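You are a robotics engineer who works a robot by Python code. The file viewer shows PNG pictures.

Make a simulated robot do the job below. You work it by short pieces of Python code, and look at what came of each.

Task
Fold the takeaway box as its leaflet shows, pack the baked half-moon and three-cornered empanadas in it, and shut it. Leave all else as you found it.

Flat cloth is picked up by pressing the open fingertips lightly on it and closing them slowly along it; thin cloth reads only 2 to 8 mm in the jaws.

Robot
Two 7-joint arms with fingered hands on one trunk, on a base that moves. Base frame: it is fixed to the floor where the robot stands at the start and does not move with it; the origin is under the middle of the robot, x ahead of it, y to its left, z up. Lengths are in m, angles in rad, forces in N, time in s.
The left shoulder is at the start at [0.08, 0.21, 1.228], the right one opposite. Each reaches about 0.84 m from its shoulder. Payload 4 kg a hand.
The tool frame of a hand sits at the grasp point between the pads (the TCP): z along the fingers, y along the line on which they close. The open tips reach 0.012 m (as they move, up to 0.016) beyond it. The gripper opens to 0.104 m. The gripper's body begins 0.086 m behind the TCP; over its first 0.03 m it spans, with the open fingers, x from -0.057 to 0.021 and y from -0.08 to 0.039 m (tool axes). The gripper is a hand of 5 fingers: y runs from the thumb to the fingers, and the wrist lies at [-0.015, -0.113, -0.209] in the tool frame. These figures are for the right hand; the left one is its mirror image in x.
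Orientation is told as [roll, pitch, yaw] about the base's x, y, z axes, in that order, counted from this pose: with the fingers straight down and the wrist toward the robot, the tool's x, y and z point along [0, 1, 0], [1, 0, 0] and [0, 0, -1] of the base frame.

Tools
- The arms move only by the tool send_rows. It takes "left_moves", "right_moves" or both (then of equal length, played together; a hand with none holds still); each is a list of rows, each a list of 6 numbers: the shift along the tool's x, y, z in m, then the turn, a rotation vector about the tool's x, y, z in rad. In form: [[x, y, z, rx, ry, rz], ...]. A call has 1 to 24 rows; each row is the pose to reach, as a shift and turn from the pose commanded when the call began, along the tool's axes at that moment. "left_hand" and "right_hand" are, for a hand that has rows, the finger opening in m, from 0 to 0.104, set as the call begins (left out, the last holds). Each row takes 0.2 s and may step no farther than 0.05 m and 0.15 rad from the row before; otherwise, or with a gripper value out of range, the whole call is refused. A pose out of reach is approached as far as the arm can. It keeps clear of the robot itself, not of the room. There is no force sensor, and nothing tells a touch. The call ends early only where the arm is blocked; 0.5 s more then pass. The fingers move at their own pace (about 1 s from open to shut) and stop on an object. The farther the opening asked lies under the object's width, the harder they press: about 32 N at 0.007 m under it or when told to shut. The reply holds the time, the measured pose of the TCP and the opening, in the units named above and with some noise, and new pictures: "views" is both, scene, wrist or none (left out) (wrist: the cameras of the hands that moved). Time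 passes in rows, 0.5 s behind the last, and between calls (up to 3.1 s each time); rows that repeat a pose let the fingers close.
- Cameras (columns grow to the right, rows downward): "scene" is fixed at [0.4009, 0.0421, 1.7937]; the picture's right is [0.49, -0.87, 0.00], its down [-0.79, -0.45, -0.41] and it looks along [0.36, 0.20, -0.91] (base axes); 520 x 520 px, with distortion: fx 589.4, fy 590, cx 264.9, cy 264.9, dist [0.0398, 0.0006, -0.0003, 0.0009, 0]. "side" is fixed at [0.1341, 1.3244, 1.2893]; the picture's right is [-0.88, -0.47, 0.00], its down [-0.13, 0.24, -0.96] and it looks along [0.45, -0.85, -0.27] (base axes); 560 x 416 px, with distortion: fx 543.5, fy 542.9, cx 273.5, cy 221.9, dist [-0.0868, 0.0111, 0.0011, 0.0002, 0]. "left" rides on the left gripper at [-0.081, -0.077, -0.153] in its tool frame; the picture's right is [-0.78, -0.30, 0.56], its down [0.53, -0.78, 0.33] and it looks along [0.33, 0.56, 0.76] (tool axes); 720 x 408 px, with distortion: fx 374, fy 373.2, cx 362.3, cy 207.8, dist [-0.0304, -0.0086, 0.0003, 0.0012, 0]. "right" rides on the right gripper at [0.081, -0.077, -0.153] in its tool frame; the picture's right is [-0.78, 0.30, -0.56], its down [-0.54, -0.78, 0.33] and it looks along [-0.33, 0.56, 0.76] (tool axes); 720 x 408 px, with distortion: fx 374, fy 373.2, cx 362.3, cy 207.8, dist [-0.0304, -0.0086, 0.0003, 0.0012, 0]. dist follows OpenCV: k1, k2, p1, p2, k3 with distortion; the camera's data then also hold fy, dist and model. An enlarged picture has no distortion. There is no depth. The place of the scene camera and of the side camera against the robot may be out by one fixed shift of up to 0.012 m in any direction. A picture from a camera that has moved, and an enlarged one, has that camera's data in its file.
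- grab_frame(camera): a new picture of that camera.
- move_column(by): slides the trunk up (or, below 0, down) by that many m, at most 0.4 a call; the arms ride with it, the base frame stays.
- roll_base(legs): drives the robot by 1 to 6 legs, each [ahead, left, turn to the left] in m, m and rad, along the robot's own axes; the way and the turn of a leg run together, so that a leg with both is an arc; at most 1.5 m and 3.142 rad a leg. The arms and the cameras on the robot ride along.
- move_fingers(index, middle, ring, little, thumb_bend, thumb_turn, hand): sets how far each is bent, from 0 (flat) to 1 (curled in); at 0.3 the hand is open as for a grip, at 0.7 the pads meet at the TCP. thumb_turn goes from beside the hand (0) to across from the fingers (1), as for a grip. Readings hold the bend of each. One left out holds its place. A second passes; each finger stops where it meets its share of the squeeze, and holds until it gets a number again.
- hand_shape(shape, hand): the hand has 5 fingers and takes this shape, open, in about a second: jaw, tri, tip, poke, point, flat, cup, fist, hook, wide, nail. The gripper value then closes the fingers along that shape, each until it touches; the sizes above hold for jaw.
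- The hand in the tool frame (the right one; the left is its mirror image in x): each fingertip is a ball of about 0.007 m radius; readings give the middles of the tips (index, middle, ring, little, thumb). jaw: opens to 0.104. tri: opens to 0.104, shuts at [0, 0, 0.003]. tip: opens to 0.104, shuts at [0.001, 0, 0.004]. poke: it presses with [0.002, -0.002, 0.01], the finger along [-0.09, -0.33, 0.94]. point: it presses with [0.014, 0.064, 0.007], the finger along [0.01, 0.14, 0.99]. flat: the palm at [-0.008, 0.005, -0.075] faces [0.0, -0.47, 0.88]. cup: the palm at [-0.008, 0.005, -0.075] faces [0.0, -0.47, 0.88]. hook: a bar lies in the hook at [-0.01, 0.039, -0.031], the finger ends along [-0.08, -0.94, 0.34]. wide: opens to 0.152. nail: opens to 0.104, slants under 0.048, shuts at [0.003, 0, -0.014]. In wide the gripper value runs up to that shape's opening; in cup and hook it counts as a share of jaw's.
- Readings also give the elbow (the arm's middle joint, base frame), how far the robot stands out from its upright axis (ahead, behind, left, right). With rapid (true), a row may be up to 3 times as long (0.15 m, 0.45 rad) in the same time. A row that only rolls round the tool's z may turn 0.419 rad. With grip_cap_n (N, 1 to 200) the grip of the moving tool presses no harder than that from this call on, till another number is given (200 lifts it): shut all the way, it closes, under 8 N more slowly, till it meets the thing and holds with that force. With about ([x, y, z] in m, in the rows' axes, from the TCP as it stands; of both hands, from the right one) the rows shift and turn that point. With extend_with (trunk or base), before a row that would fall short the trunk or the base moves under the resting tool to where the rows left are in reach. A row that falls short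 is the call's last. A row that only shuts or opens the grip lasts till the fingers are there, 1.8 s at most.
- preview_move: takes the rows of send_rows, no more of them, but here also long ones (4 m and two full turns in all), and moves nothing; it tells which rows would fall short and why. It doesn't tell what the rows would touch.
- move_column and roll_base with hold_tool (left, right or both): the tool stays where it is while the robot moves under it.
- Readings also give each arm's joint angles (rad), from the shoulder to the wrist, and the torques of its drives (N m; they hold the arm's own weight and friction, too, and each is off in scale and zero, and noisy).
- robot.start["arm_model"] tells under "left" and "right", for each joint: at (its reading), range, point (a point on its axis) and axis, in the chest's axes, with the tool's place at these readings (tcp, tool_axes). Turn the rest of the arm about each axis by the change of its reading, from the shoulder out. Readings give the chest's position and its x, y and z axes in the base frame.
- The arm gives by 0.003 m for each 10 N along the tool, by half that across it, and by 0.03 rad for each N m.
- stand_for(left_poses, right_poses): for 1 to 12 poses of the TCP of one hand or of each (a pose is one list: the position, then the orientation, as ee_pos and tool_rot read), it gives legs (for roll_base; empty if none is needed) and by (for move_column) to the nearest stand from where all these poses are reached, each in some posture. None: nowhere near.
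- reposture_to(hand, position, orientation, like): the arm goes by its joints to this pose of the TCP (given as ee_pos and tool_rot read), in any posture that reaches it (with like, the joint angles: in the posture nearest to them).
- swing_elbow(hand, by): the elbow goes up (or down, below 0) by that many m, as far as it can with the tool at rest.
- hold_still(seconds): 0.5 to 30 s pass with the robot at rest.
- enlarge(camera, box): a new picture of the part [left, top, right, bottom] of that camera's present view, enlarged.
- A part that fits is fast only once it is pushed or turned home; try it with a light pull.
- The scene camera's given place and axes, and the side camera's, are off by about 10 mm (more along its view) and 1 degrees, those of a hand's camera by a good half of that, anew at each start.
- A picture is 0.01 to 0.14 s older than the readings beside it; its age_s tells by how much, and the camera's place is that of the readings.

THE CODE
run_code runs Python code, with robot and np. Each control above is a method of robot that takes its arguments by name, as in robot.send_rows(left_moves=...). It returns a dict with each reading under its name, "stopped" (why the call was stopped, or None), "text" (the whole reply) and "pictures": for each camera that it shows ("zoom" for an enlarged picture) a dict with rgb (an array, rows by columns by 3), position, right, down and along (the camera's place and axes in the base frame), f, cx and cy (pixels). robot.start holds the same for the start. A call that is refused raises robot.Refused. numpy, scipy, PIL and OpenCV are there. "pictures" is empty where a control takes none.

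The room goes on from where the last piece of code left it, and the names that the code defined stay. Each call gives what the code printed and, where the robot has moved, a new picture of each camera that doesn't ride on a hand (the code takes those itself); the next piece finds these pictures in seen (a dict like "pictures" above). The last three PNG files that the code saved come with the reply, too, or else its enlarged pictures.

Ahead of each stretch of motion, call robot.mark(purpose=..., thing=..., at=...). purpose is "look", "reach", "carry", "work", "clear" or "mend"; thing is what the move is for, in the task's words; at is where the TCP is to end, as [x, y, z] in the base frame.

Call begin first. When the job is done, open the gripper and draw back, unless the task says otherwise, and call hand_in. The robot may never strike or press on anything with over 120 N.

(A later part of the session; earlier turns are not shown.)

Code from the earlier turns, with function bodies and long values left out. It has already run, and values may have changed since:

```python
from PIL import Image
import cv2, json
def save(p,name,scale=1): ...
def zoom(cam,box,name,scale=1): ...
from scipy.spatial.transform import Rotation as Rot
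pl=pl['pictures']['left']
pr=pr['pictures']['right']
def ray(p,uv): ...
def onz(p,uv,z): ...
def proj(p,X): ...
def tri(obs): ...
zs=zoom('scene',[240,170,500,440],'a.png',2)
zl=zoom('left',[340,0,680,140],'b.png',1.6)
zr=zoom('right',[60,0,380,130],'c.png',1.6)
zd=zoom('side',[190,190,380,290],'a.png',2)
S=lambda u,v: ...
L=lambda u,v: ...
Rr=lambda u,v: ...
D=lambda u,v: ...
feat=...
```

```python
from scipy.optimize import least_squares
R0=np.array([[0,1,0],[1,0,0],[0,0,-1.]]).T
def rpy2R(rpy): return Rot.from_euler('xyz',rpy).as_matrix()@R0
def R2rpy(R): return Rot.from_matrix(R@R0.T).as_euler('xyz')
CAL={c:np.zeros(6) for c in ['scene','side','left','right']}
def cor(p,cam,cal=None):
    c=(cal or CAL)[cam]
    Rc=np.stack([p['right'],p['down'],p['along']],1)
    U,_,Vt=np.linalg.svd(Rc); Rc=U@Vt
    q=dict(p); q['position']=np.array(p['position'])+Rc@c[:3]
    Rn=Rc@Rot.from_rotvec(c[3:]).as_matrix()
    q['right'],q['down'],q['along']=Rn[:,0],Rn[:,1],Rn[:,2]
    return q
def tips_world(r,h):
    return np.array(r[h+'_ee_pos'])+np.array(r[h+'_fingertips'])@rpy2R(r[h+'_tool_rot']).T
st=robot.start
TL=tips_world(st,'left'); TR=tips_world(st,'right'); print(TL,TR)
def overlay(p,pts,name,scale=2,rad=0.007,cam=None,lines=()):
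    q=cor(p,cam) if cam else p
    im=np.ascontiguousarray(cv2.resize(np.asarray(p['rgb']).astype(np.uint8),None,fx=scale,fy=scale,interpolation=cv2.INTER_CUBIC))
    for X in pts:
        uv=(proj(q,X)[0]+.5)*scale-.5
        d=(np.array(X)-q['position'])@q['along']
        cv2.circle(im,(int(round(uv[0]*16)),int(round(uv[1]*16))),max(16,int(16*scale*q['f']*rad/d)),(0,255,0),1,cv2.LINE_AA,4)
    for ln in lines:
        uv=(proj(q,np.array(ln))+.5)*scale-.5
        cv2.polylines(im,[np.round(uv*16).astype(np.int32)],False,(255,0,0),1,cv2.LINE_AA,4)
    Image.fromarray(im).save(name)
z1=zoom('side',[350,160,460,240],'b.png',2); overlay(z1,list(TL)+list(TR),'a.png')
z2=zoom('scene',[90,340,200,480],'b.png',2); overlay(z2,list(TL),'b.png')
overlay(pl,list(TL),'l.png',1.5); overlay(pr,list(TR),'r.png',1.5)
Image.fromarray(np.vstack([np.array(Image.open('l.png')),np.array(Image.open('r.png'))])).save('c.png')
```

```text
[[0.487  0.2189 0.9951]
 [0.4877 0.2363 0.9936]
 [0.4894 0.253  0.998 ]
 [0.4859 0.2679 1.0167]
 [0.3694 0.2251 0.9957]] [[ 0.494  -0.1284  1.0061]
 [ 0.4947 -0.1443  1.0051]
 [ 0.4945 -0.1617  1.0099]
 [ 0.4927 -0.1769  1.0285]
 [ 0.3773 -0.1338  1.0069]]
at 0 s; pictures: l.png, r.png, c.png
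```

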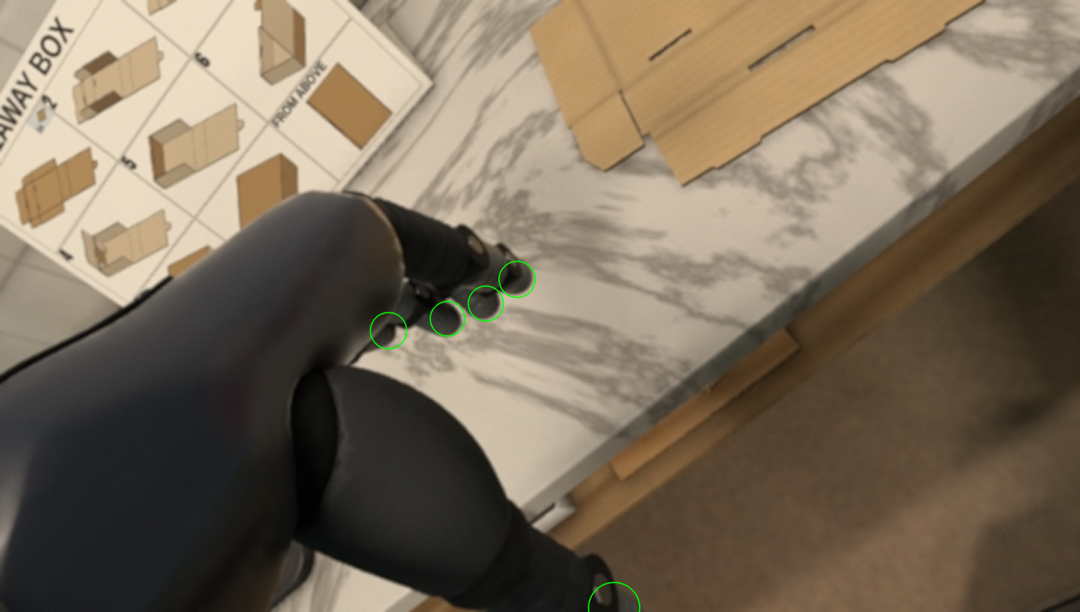

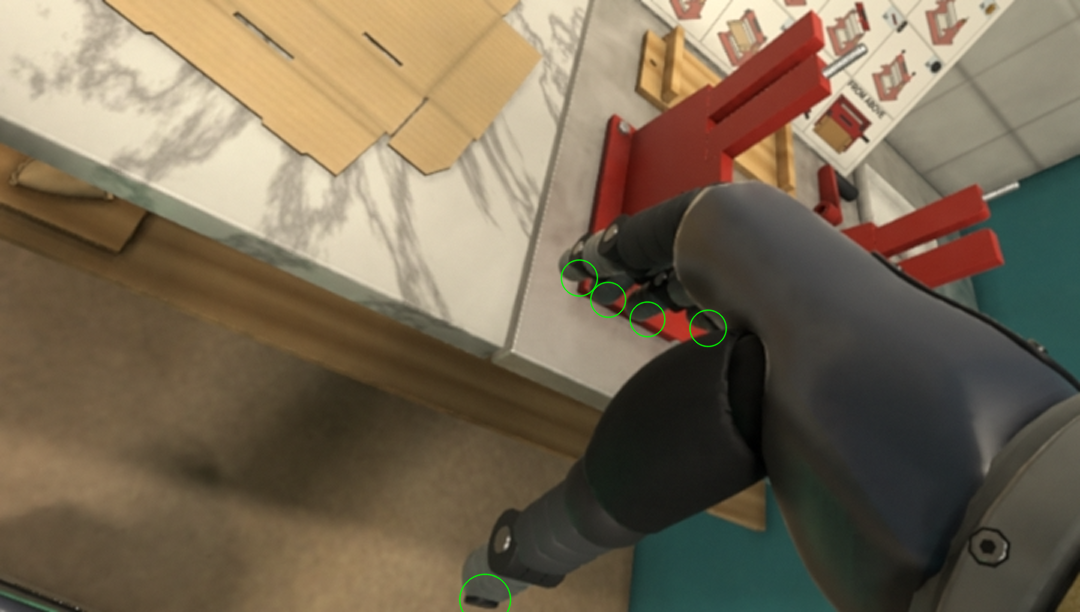

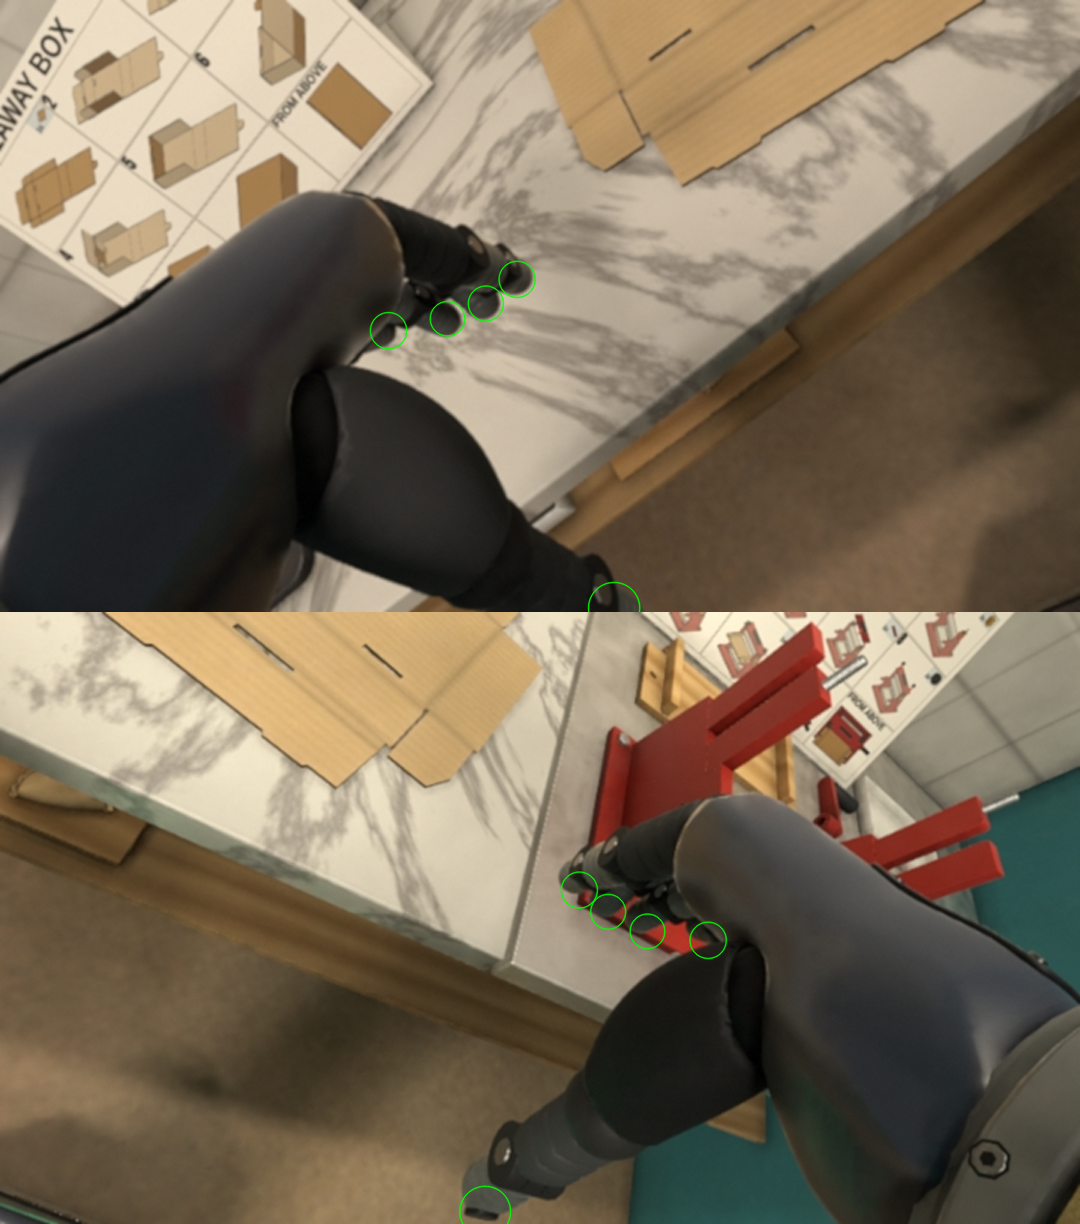

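View /workdir/runs/start0/a.png

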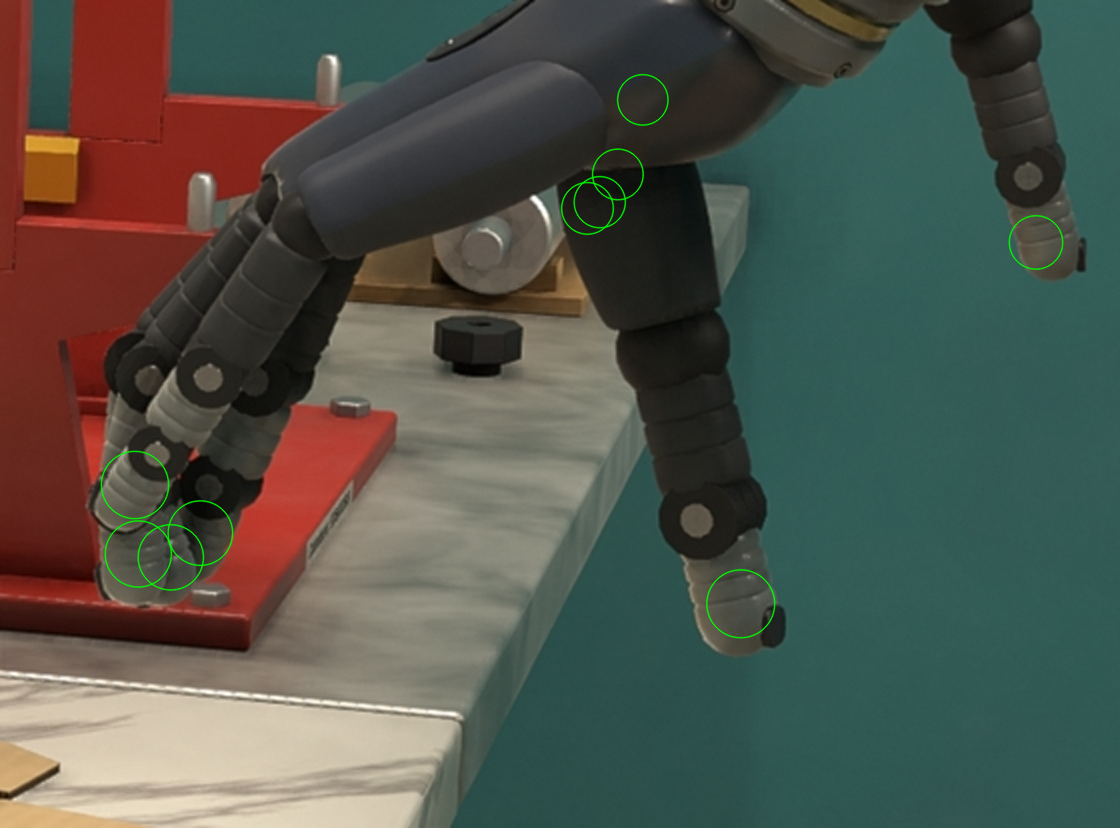

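View /workdir/runs/start0/b.png

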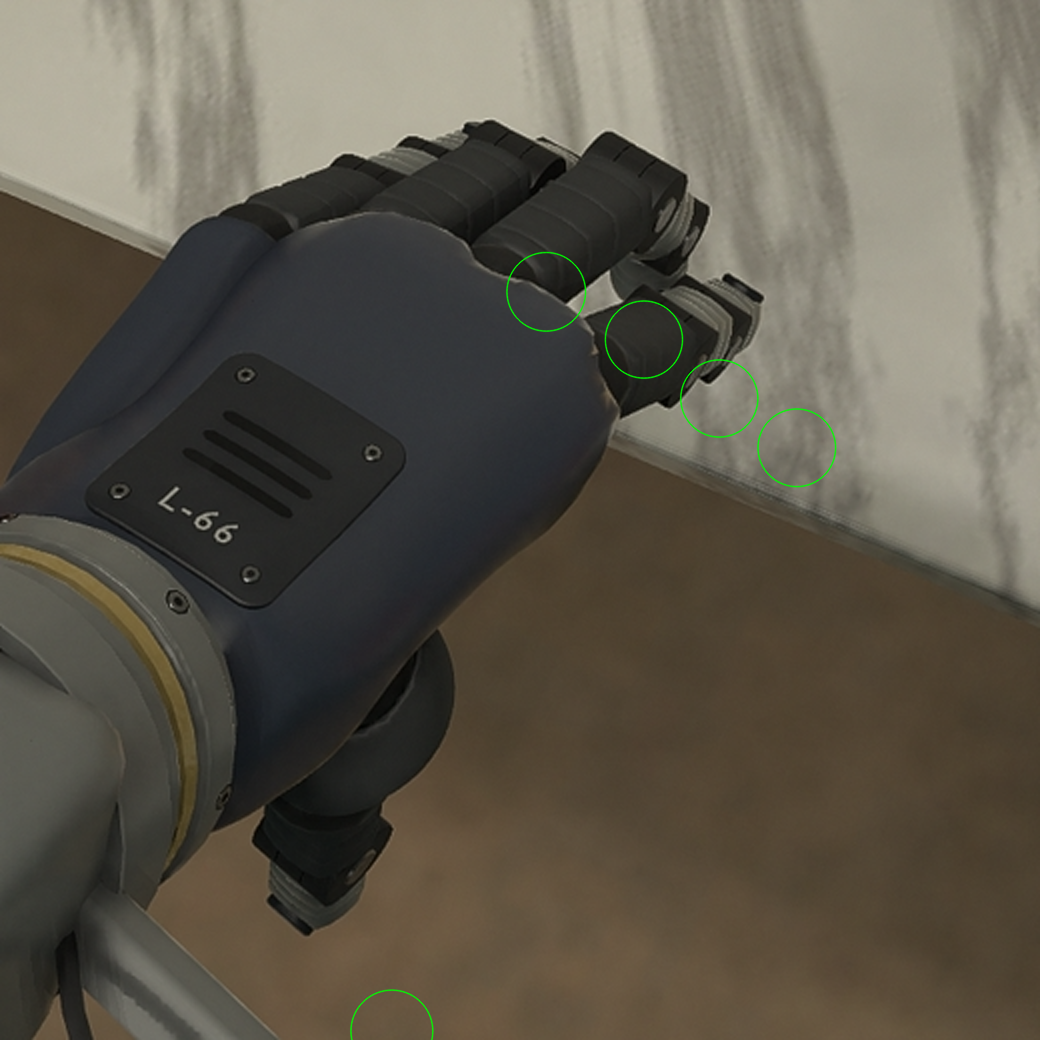

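```python
def sc(uv,s): return ((uv[0]+.5)/s-.5,(uv[1]+.5)/s-.5)
KNOWN=[ # cam,p,uv,X,sigma(m)
('side',z1,sc((738,620),2),TL[4],.001),('side',z1,sc((1046,249),2),TR[4],.001),('side',z1,sc((122,497),2),TL[3],.001),('side',z1,sc((133,570),2),TL[2],.001),
('scene',z2,sc((320,892),2),TL[4],.0015),('scene',z2,sc((725,310),2),TL[0],.0015),('scene',z2,sc((648,266),2),TL[1],.0015),
('left',pl,sc((513,274),1.5),TL[0],.001),('left',pl,sc((481,301),1.5),TL[1],.001),('left',pl,sc((443,317),1.5),TL[2],.001),
('right',pr,sc((576,265),1.5),TR[0],.001),('right',pr,sc((606,287),1.5),TR[1],.001),('right',pr,sc((643,302),1.5),TR[2],.001),('right',pr,sc((488,578),1.5),TR[4],.001)]
nm={id(zs):'scene',id(zl):'left',id(zr):'right',id(zd):'side'}
TRACKS=[([(nm[id(p)],p,uv) for p,uv in o],0.003,0.0005) for o in feat.values()]   # obs, height over table, sigma
cams=['scene','side','left','right']
ZT=0.86
def nrm(p,uv):
    o,v=ray(p,uv); Rc=np.stack([p['right'],p['down'],p['along']],1); return np.linalg.solve(Rc,v)
def BA(verbose=True,zprior=None):
    global ZT
    pics={}; 
    def pid(c,p):
        k=id(p)
        if k not in pics:
            Rc=np.stack([p['right'],p['down'],p['along']],1);U,_,Vt=np.linalg.svd(Rc)
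            pics[k]=(len(pics),cams.index(c),np.array(p['position']),U@Vt)
        return pics[k][0]
    ob=[];
    for ti,(o,h,s) in enumerate(TRACKS):
        for c,p,uv in o: ob.append((ti,pid(c,p),*nrm(p,uv),h,s))
    ob=np.array(ob); kn=np.array([(pid(c,p),*nrm(p,uv),*X,s) for c,p,uv,X,s in KNOWN])
    P=sorted(pics.values(),key=lambda t:t[0]); ci=np.array([t[1] for t in P]); P0=np.array([t[2] for t in P]); RR=np.array([t[3] for t in P])
    ti=ob[:,0].astype(int); pi=ob[:,1].astype(int); n=len(TRACKS)
    sig=np.array([[.01,.01,.015,.012,.012,.012]]*2+[[.003,.003,.004,.007,.007,.007]]*2)
    def f(x):
        c=x[:24].reshape(4,6); z=x[24]
        pos=P0+np.einsum('nij,nj->ni',RR,c[ci,:3]); Rn=RR@Rot.from_rotvec(c[ci,3:]).as_matrix()
        v=np.einsum('nij,nj->ni',Rn[pi],ob[:,2:5]); o=pos[pi]
        X=o+v*((z+ob[:,5]-o[:,2])/v[:,2])[:,None]
        w=np.abs(v[:,2])**1
        m=np.stack([np.bincount(ti,X[:,k]*w*w,n)/np.bincount(ti,w*w,n) for k in range(3)],1)
        d=X-m[ti]; d=d-v*np.sum(d*v,1)[:,None]
        r1=(d/ob[:,6:7]).ravel()
        k=kn[:,0].astype(int); v=np.einsum('nij,nj->ni',Rn[k],kn[:,1:4]); d=kn[:,4:7]-pos[k]; d=d-v*np.sum(d*v,1)[:,None]
        r=[r1,(d/kn[:,7:8]).ravel(),(c/sig).ravel()]
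        if zprior: r.append([(z-zprior[0])/zprior[1]])
        return np.concatenate(r)
    x0=np.r_[np.concatenate([CAL[c] for c in cams]),ZT]
    s=least_squares(f,x0,loss='soft_l1',f_scale=2,x_scale=.01)
    for i,c in enumerate(cams): CAL[c]=s.x[6*i:6*i+6].copy()
    ZT=s.x[24]
    cov=np.linalg.inv(s.jac.T@s.jac)
    if verbose:
        for c in cams: print(c,CAL[c])
        print('ZT',ZT,'+-',cov[24,24]**.5,'rms',np.sqrt(np.mean(s.fun[:len(ob)*3]**2)),'known',np.round(np.linalg.norm(s.fun[len(ob)*3:len(ob)*3+3*len(kn)].reshape(-1,3),axis=1),1))
BA()
def rect(p,cam,x0,x1,y0,y1,z,res=0.0005):
    q=cor(p,cam)
    xs=np.arange(x1,x0,-res); ys=np.arange(y1,y0,-res)
    XX,YY=np.meshgrid(xs,ys,indexing='ij')
    Pn=np.stack([XX.ravel(),YY.ravel(),np.full(XX.size,z)],1)
    uv=proj(q,Pn).astype(np.float32)
    dd=Pn-q['position']; dz=dd@q['along']
    bad=(dz<0.02)|(np.linalg.norm(dd,axis=1)>dz*1.8)
    uv[bad]=-100
    uv=uv.reshape(*XX.shape,2)
    return cv2.remap(np.asarray(p['rgb']).astype(np.uint8),uv[...,0],uv[...,1],cv2.INTER_CUBIC)
B=(0.45,1.10,-0.2,0.45)
ims=[rect(st['pictures']['scene'],'scene',*B,ZT,0.001),rect(st['pictures']['side'],'side',*B,ZT,0.001),rect(pl,'left',*B,ZT,0.001),rect(pr,'right',*B,ZT,0.001)]
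Image.fromarray(np.vstack([np.hstack(ims[:2]),np.hstack(ims[2:])])).save('a.png')
```

```text
scene [ 0.0086  0.0093 -0.0115 -0.0121  0.0056 -0.0135]
side [ 0.0106  0.0006  0.0136  0.0038 -0.0057  0.002 ]
left [ 0.001   0.0004  0.0096 -0.0027 -0.0024  0.005 ]
right [ 0.0002  0.0039 -0.005  -0.006   0.0001  0.0033]
ZT 0.848778326183742 +- 0.0010346675958526818 rms 1.0636498243415622 known [0.7 0.9 0.8 0.7 1.4 1.  0.4 0.5 0.3 0.5 0.6 0.2 1.6 1.4]
at 0 s; pictures: a.png
```

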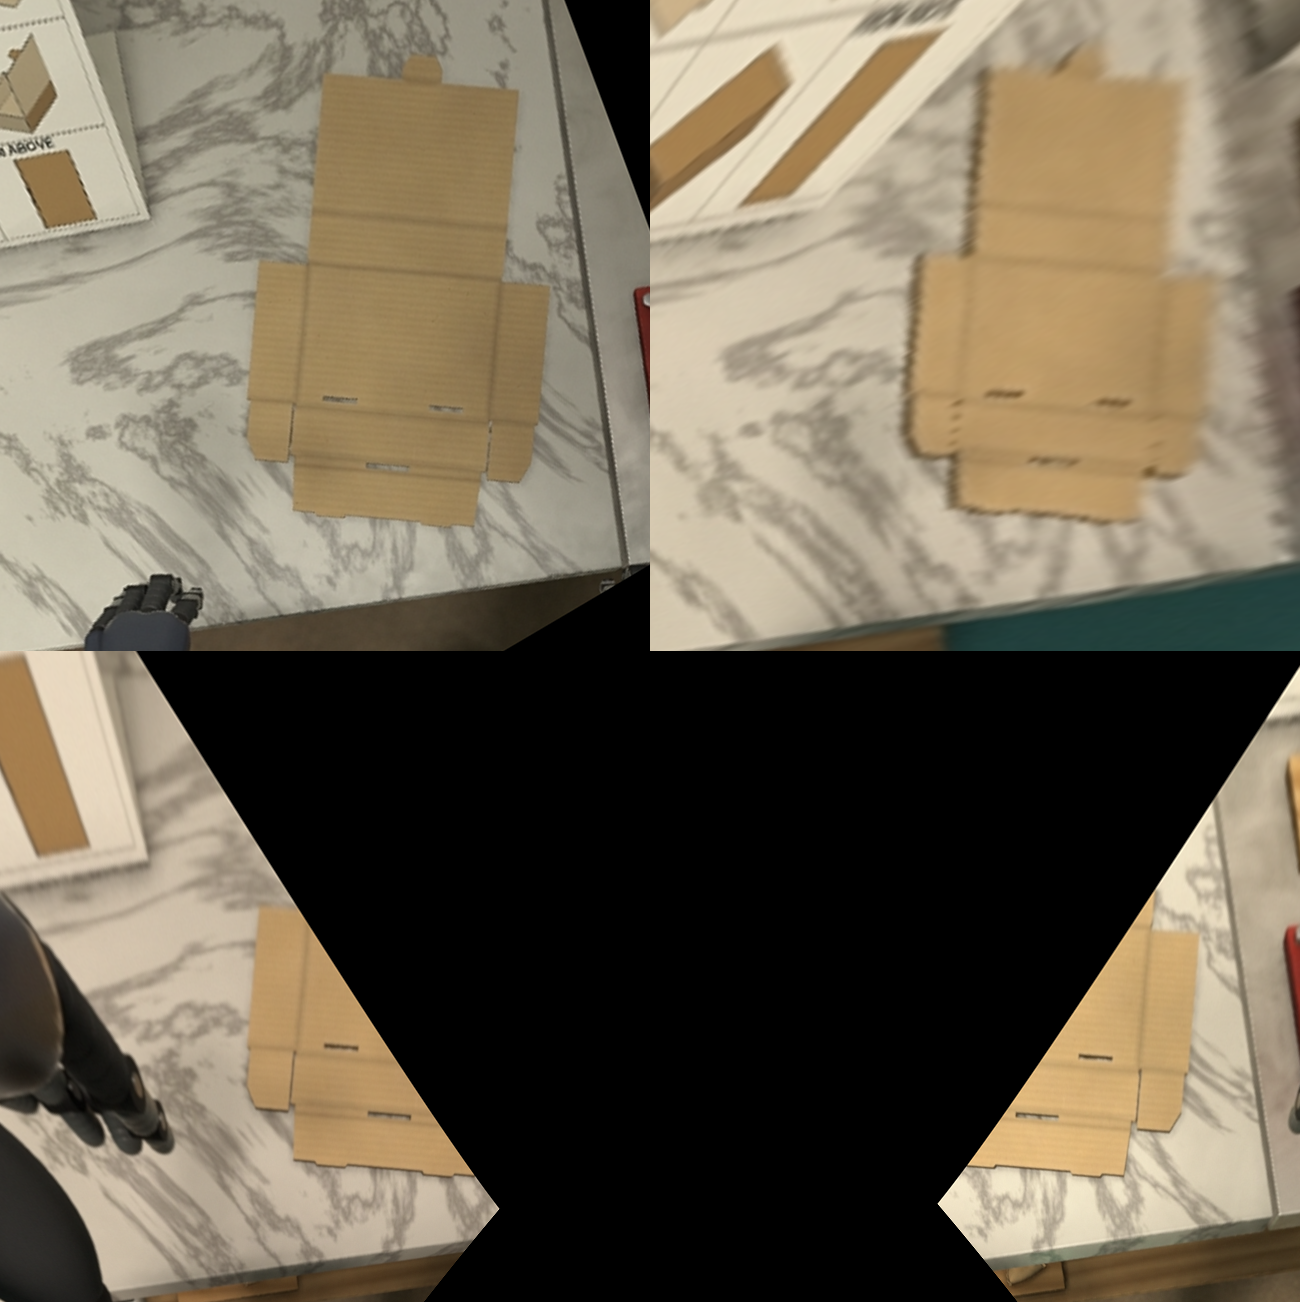

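```python
REF=[zoom('scene',b,'t.png') for b in ([240,170,500,430],[90,150,330,390],[200,290,440,520],[290,90,520,320],[0,200,220,420])]
def gray(im):
    g=cv2.cvtColor(im,cv2.COLOR_RGB2GRAY).astype(np.float32); g=np.log(g+10)
    return cv2.GaussianBlur(g,(0,0),1.2)-cv2.GaussianBlur(g,(0,0),12)
def marble(im):
    h=cv2.cvtColor(im,cv2.COLOR_RGB2HSV); return (h[...,1]<62)&(h[...,2]>85)
def match(p,cam,B=(0.42,1.12,-0.2,0.6),res=0.0007,hs=28,sr=10,step=30,thr=0.85,add=True):
    a=rect(p,cam,*B,ZT,res); ga=gray(a); ma=cv2.erode(marble(a).astype(np.uint8),np.ones((9,9))); out=[]; done=set()
    for ref in REF:
        b=rect(ref,'scene',*B,ZT,res); gb=gray(b); mb=cv2.erode(marble(b).astype(np.uint8),np.ones((9,9)))
        for i in range(hs+sr,a.shape[0]-hs-sr,step):
            for j in range(hs+sr,a.shape[1]-hs-sr,step):
                if (i,j) in done: continue
                if ma[i-hs:i+hs,j-hs:j+hs].mean()<.999 or mb[i-hs:i+hs,j-hs:j+hs].mean()<.999: continue
                t=ga[i-hs:i+hs+1,j-hs:j+hs+1]
                if t.std()<0.025: continue
                m=cv2.matchTemplate(gb[i-hs-sr:i+hs+sr+1,j-hs-sr:j+hs+sr+1],t,cv2.TM_CCOEFF_NORMED)
                u,v=np.unravel_index(m.argmax(),m.shape)
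                if m.max()<thr or min(u,v)==0 or max(u,v)==2*sr: continue
                H=np.array([[m[u+1,v]-2*m[u,v]+m[u-1,v],(m[u+1,v+1]+m[u-1,v-1]-m[u+1,v-1]-m[u-1,v+1])/4],[0,m[u,v+1]-2*m[u,v]+m[u,v-1]]]);H[1,0]=H[0,1]
                if np.linalg.eigvalsh(H).max()>-0.012: continue
                d=-np.linalg.solve(H,[(m[u+1,v]-m[u-1,v])/2,(m[u,v+1]-m[u,v-1])/2])
                Xa=np.array([B[1]-i*res,B[3]-j*res,ZT]); Xb=Xa-np.r_[(np.array([u,v])+d-sr)*res,0]
                done.add((i,j))
                out.append(([(cam,p,proj(cor(p,cam),Xa)[0]),('scene',ref,proj(cor(ref,'scene'),Xb)[0])],0.,0.0005,Xb-Xa))
    if out:
        dd=np.array([o[3] for o in out]); print(cam,len(out),'shift mm',dd.mean(0)*1e3,dd.std(0)*1e3)
    else: print(cam,'no match')
    if add: TRACKS.extend([o[:3] for o in out])
    return out
VIEWS=[('left',zl),('right',zr),('left',zoom('left',[280,100,600,300],'t.png')),('right',zoom('right',[100,60,400,260],'t.png')),('right',zoom('right',[0,0,200,140],'t.png')),
 ('side',zoom('side',[190,240,400,350],'t.png')),('side',zoom('side',[170,200,300,290],'t.png')),('side',zoom('side',[280,200,410,290],'t.png'))]
MAN=list(TRACKS)
for it in range(2):
    TRACKS[:]=MAN
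    for c,p in VIEWS: match(p,c)
    BA()
im=rect(REF[0],'scene',0.55,1.08,-0.13,0.24,ZT+0.003,0.0004); Image.fromarray(im).save('a.png'); print(im.shape)
```

```text
left 10 shift mm [-0.1541 -0.0139  0.    ] [0.8202 0.6224 0.    ]
right 3 shift mm [-0.1335  0.4734  0.    ] [0.6033 0.0979 0.    ]
left 11 shift mm [-0.3281 -0.3268  0.    ] [0.3811 0.3453 0.    ]
right 3 shift mm [-0.3705  0.5887  0.    ] [0.1483 0.1634 0.    ]
right 7 shift mm [0.167  0.5761 0.    ] [0.4182 0.0926 0.    ]
side 97 shift mm [-1.1096  2.0597  0.    ] [0.3192 0.729  0.    ]
side 60 shift mm [-0.9424  1.8263  0.    ] [0.0957 0.3915 0.    ]
side 25 shift mm [-0.4524  2.6162  0.    ] [0.4497 0.6695 0.    ]
scene [ 0.0102  0.0053 -0.0119 -0.0164  0.0042 -0.0123]
side [ 0.0114  0.0013  0.0184  0.0047 -0.0056  0.0025]
left [0.0005 0.0011 0.0103 0.0004 0.0003 0.0023]
right [ 0.      0.0037 -0.0064 -0.0068  0.0008  0.0053]
ZT 0.8503272898936496 +- 0.0008165825383167501 rms 0.3985858373714071 known [0.9 0.8 0.6 0.9 1.1 1.3 0.6 0.3 0.4 0.8 0.5 0.4 1.4 1.8]
left 9 shift mm [-0.081   0.0398  0.    ] [0.4053 0.0664 0.    ]
right 3 shift mm [-0.2055 -0.0361  0.    ] [0.5483 0.1124 0.    ]
left 9 shift mm [-0.0755 -0.0548  0.    ] [0.0949 0.1566 0.    ]
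right 3 shift mm [-0.3343 -0.0085  0.    ] [0.1611 0.1341 0.    ]
right 7 shift mm [-0.0152  0.1188  0.    ] [0.3822 0.0819 0.    ]
side 96 shift mm [-0.1548  0.2172  0.    ] [0.1992 0.2545 0.    ]
side 65 shift mm [0.0957 0.0033 0.    ] [0.1663 0.2888 0.    ]
side 24 shift mm [0.0565 0.04   0.    ] [0.3283 0.3446 0.    ]
scene [ 0.0105  0.0054 -0.0118 -0.0164  0.0038 -0.0123]
side [ 0.0115  0.0013  0.0182  0.0047 -0.0056  0.0024]
left [ 0.0007  0.0009  0.0098 -0.0005 -0.0011  0.0031]
right [ 0.0001  0.0038 -0.0064 -0.0068  0.0006  0.0051]
ZT 0.850254368494254 +- 0.0008152680610058538 rms 0.3923714451141052 known [0.8 0.8 0.6 1.  1.1 1.2 0.6 0.4 0.3 0.7 0.5 0.3 1.4 1.9]
(1325, 925, 3)
at 0 s; pictures: t.png, a.png
```

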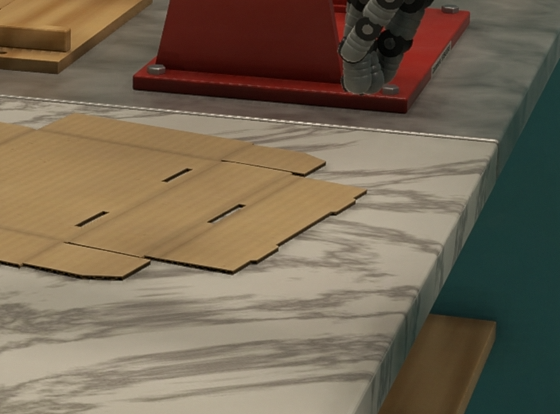

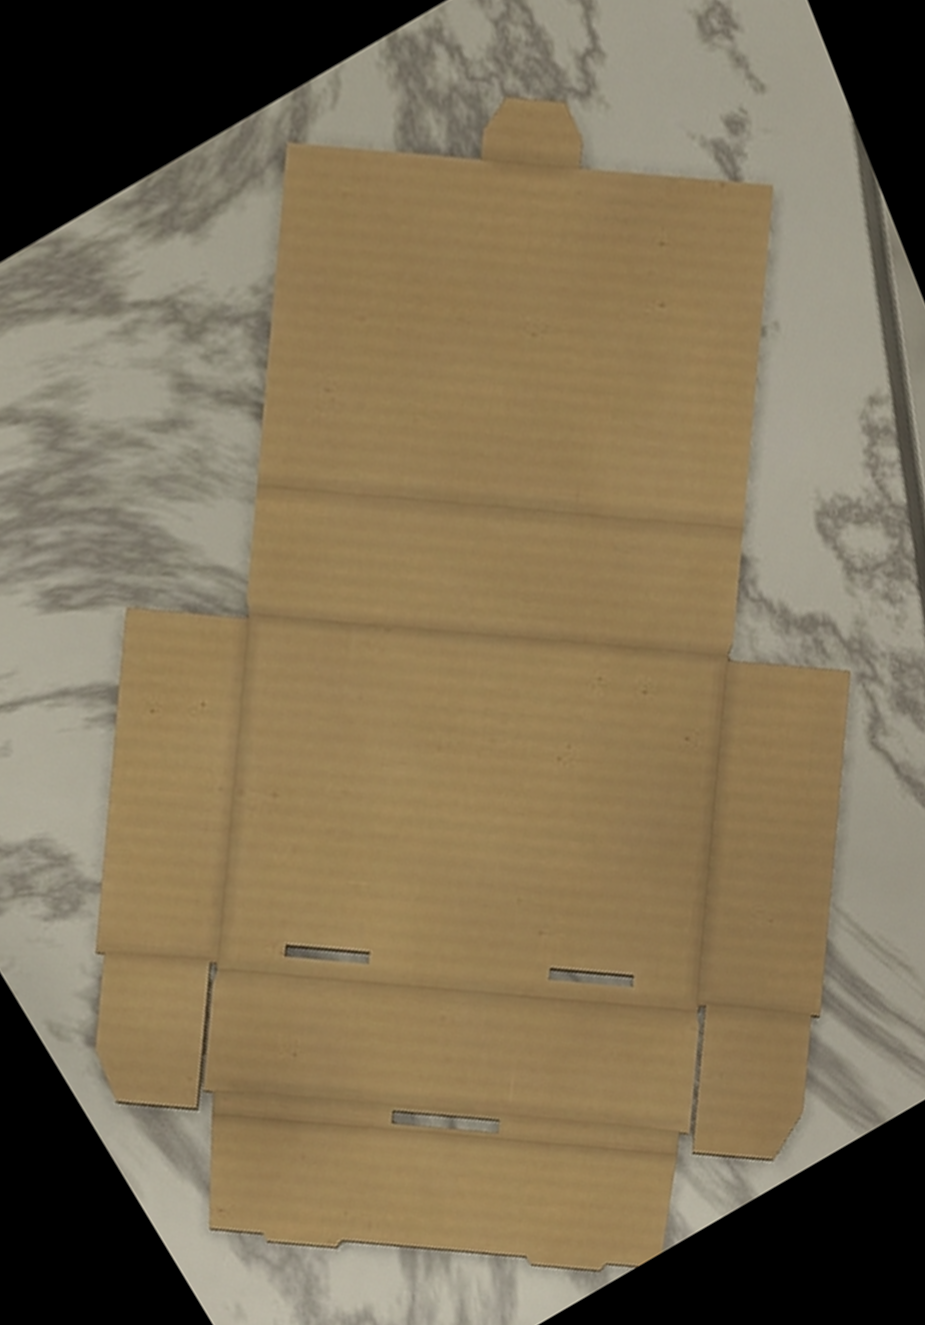

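```python
def px2w(j,i): return np.array([1.08-i*.0004,0.24-j*.0004])
a,b=px2w(217,969),px2w(699,1010)
BO=np.r_[(a+b)/2,0.85]; BYAW=np.radians(-4.95); print(BO)
def Rz(a): return Rot.from_euler('z',a).as_matrix()
def W(u,v=None,w=None):
    p=np.array(u if v is None else [u,v,w],float); return BO+p@Rz(BYAW).T
def Bx(X): return (np.array(X)-BO)@Rz(BYAW)
def rectbox(p,cam,u0,u1,v0,v1,w,res=0.00025,grid=0.01,name=None):
    q=cor(p,cam)
    us=np.arange(u1,u0,-res); vs=np.arange(v1,v0,-res)
    U,V=np.meshgrid(us,vs,indexing='ij')
    uv=proj(q,W(np.stack([U.ravel(),V.ravel(),np.full(U.size,w)],1))).astype(np.float32).reshape(*U.shape,2)
    im=np.ascontiguousarray(cv2.remap(np.asarray(p['rgb']).astype(np.uint8),uv[...,0],uv[...,1],cv2.INTER_CUBIC))
    if grid:
        for u in np.arange(np.ceil(u0/grid),u1/grid)*grid:
            i=int(round((u1-u)/res)); cv2.line(im,(0,i),(12,i),(0,0,255),1); cv2.putText(im,'%d'%round(u*1e3),(14,i+4),0,.4,(0,0,255),1)
            for v in np.arange(np.ceil(v0/grid),v1/grid)*grid:
                j=int(round((v1-v)/res))
                if i<im.shape[0] and j<im.shape[1]: cv2.circle(im,(j,i),1,(0,0,255),-1)
        for v in np.arange(np.ceil(v0/grid),v1/grid)*grid:
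            j=int(round((v1-v)/res)); cv2.line(im,(j,0),(j,8),(0,0,255),1); cv2.putText(im,'%d'%round(v*1e3),(j-12,20),0,.35,(0,0,255),1)
    if name: Image.fromarray(im).save(name)
    return im
f1=robot.enlarge(camera='scene',box=[240,260,440,440])['pictures']['zoom']
f2=robot.enlarge(camera='scene',box=[300,170,490,340])['pictures']['zoom']
rectbox(f1,'scene',-0.12,0.06,-0.155,0.155,0.003,name='a.png')
rectbox(f2,'scene',0.12,0.37,-0.155,0.155,0.003,name='b.png');
```

```text
[0.6842 0.0568 0.85  ]
at 0 s; pictures: a.png, b.png
```

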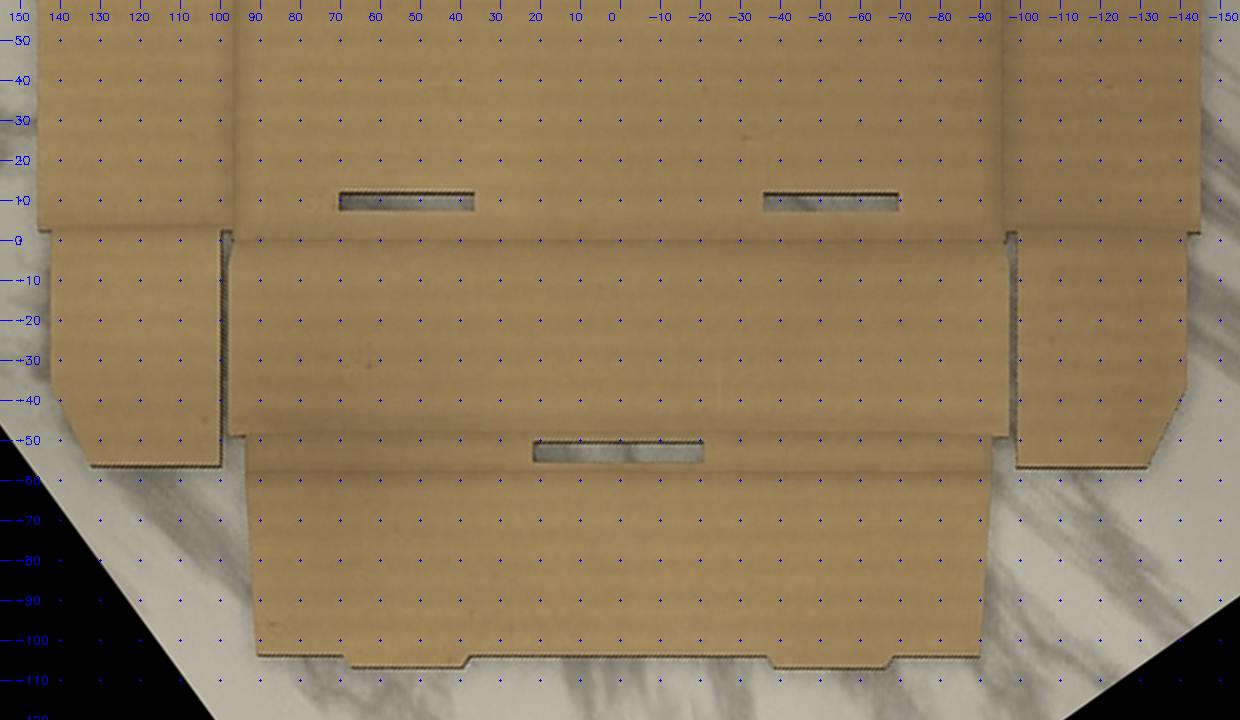

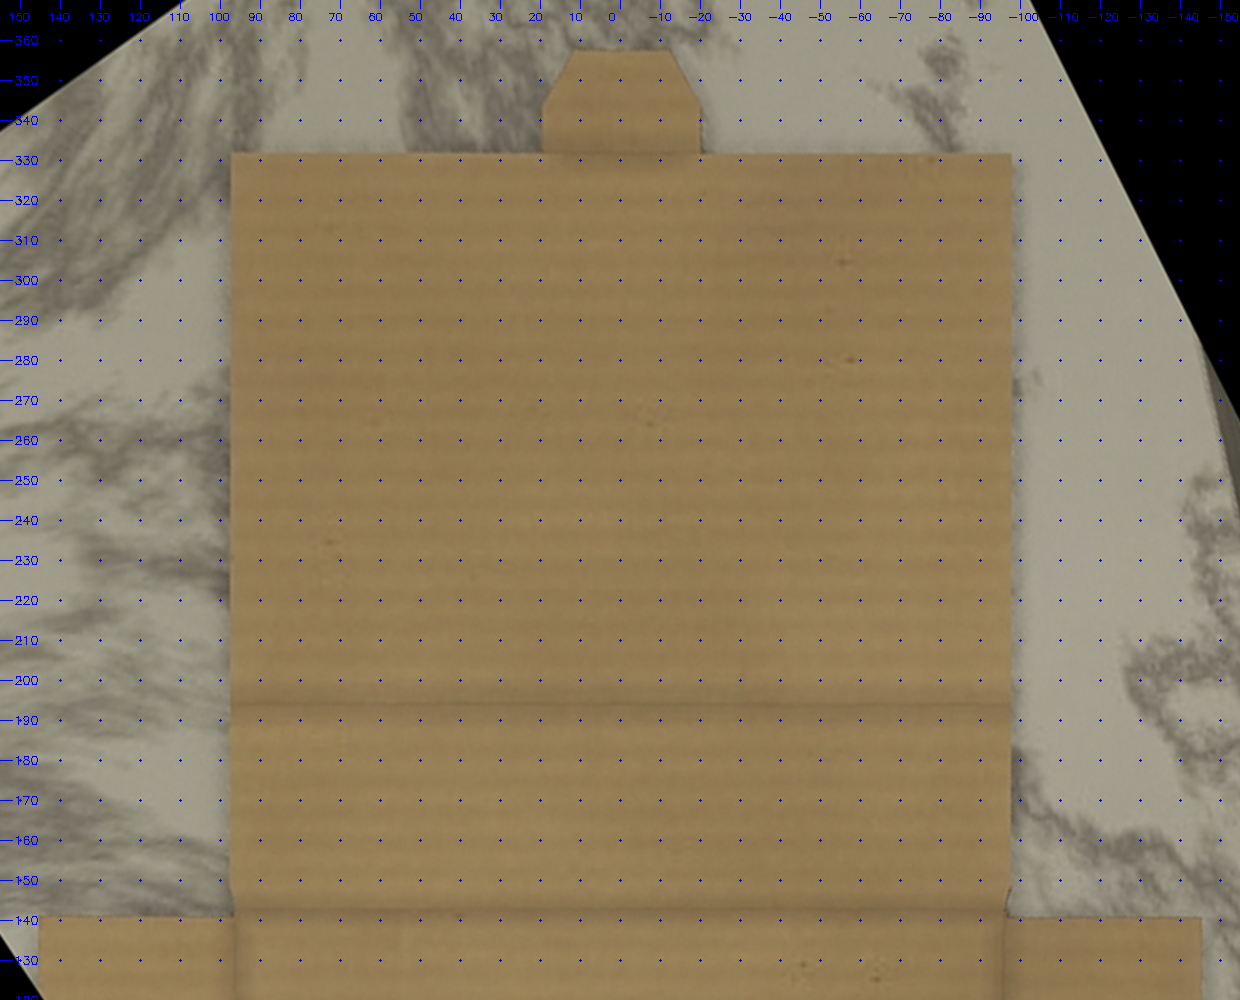

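```python
o1=zoom('side',[290,120,430,240],'a.png',2)
o2=zoom('right',[360,0,720,240],'b.png',1.6)
im=rect(st['pictures']['scene'],'scene',0.35,1.25,-0.3,0.9,ZT,0.001); im2=rect(st['pictures']['side'],'side',0.35,1.25,-0.3,0.9,ZT,0.001)
im=np.ascontiguousarray(np.where(im.sum(2,keepdims=True)>0,im,im2))
for x in np.arange(0.4,1.25,0.1):
    for y in np.arange(-0.2,0.9,0.1):
        c=(int(round((0.9-y)*1e3)),int(round((1.25-x)*1e3))); cv2.circle(im,c,2,(0,0,255),-1); cv2.putText(im,'%.1f,%.1f'%(x,y),(c[0]+3,c[1]-3),0,.35,(0,0,255),1)
Image.fromarray(im).save('c.png')
```

```text
at 0 s; pictures: a.png, b.png, c.png
```

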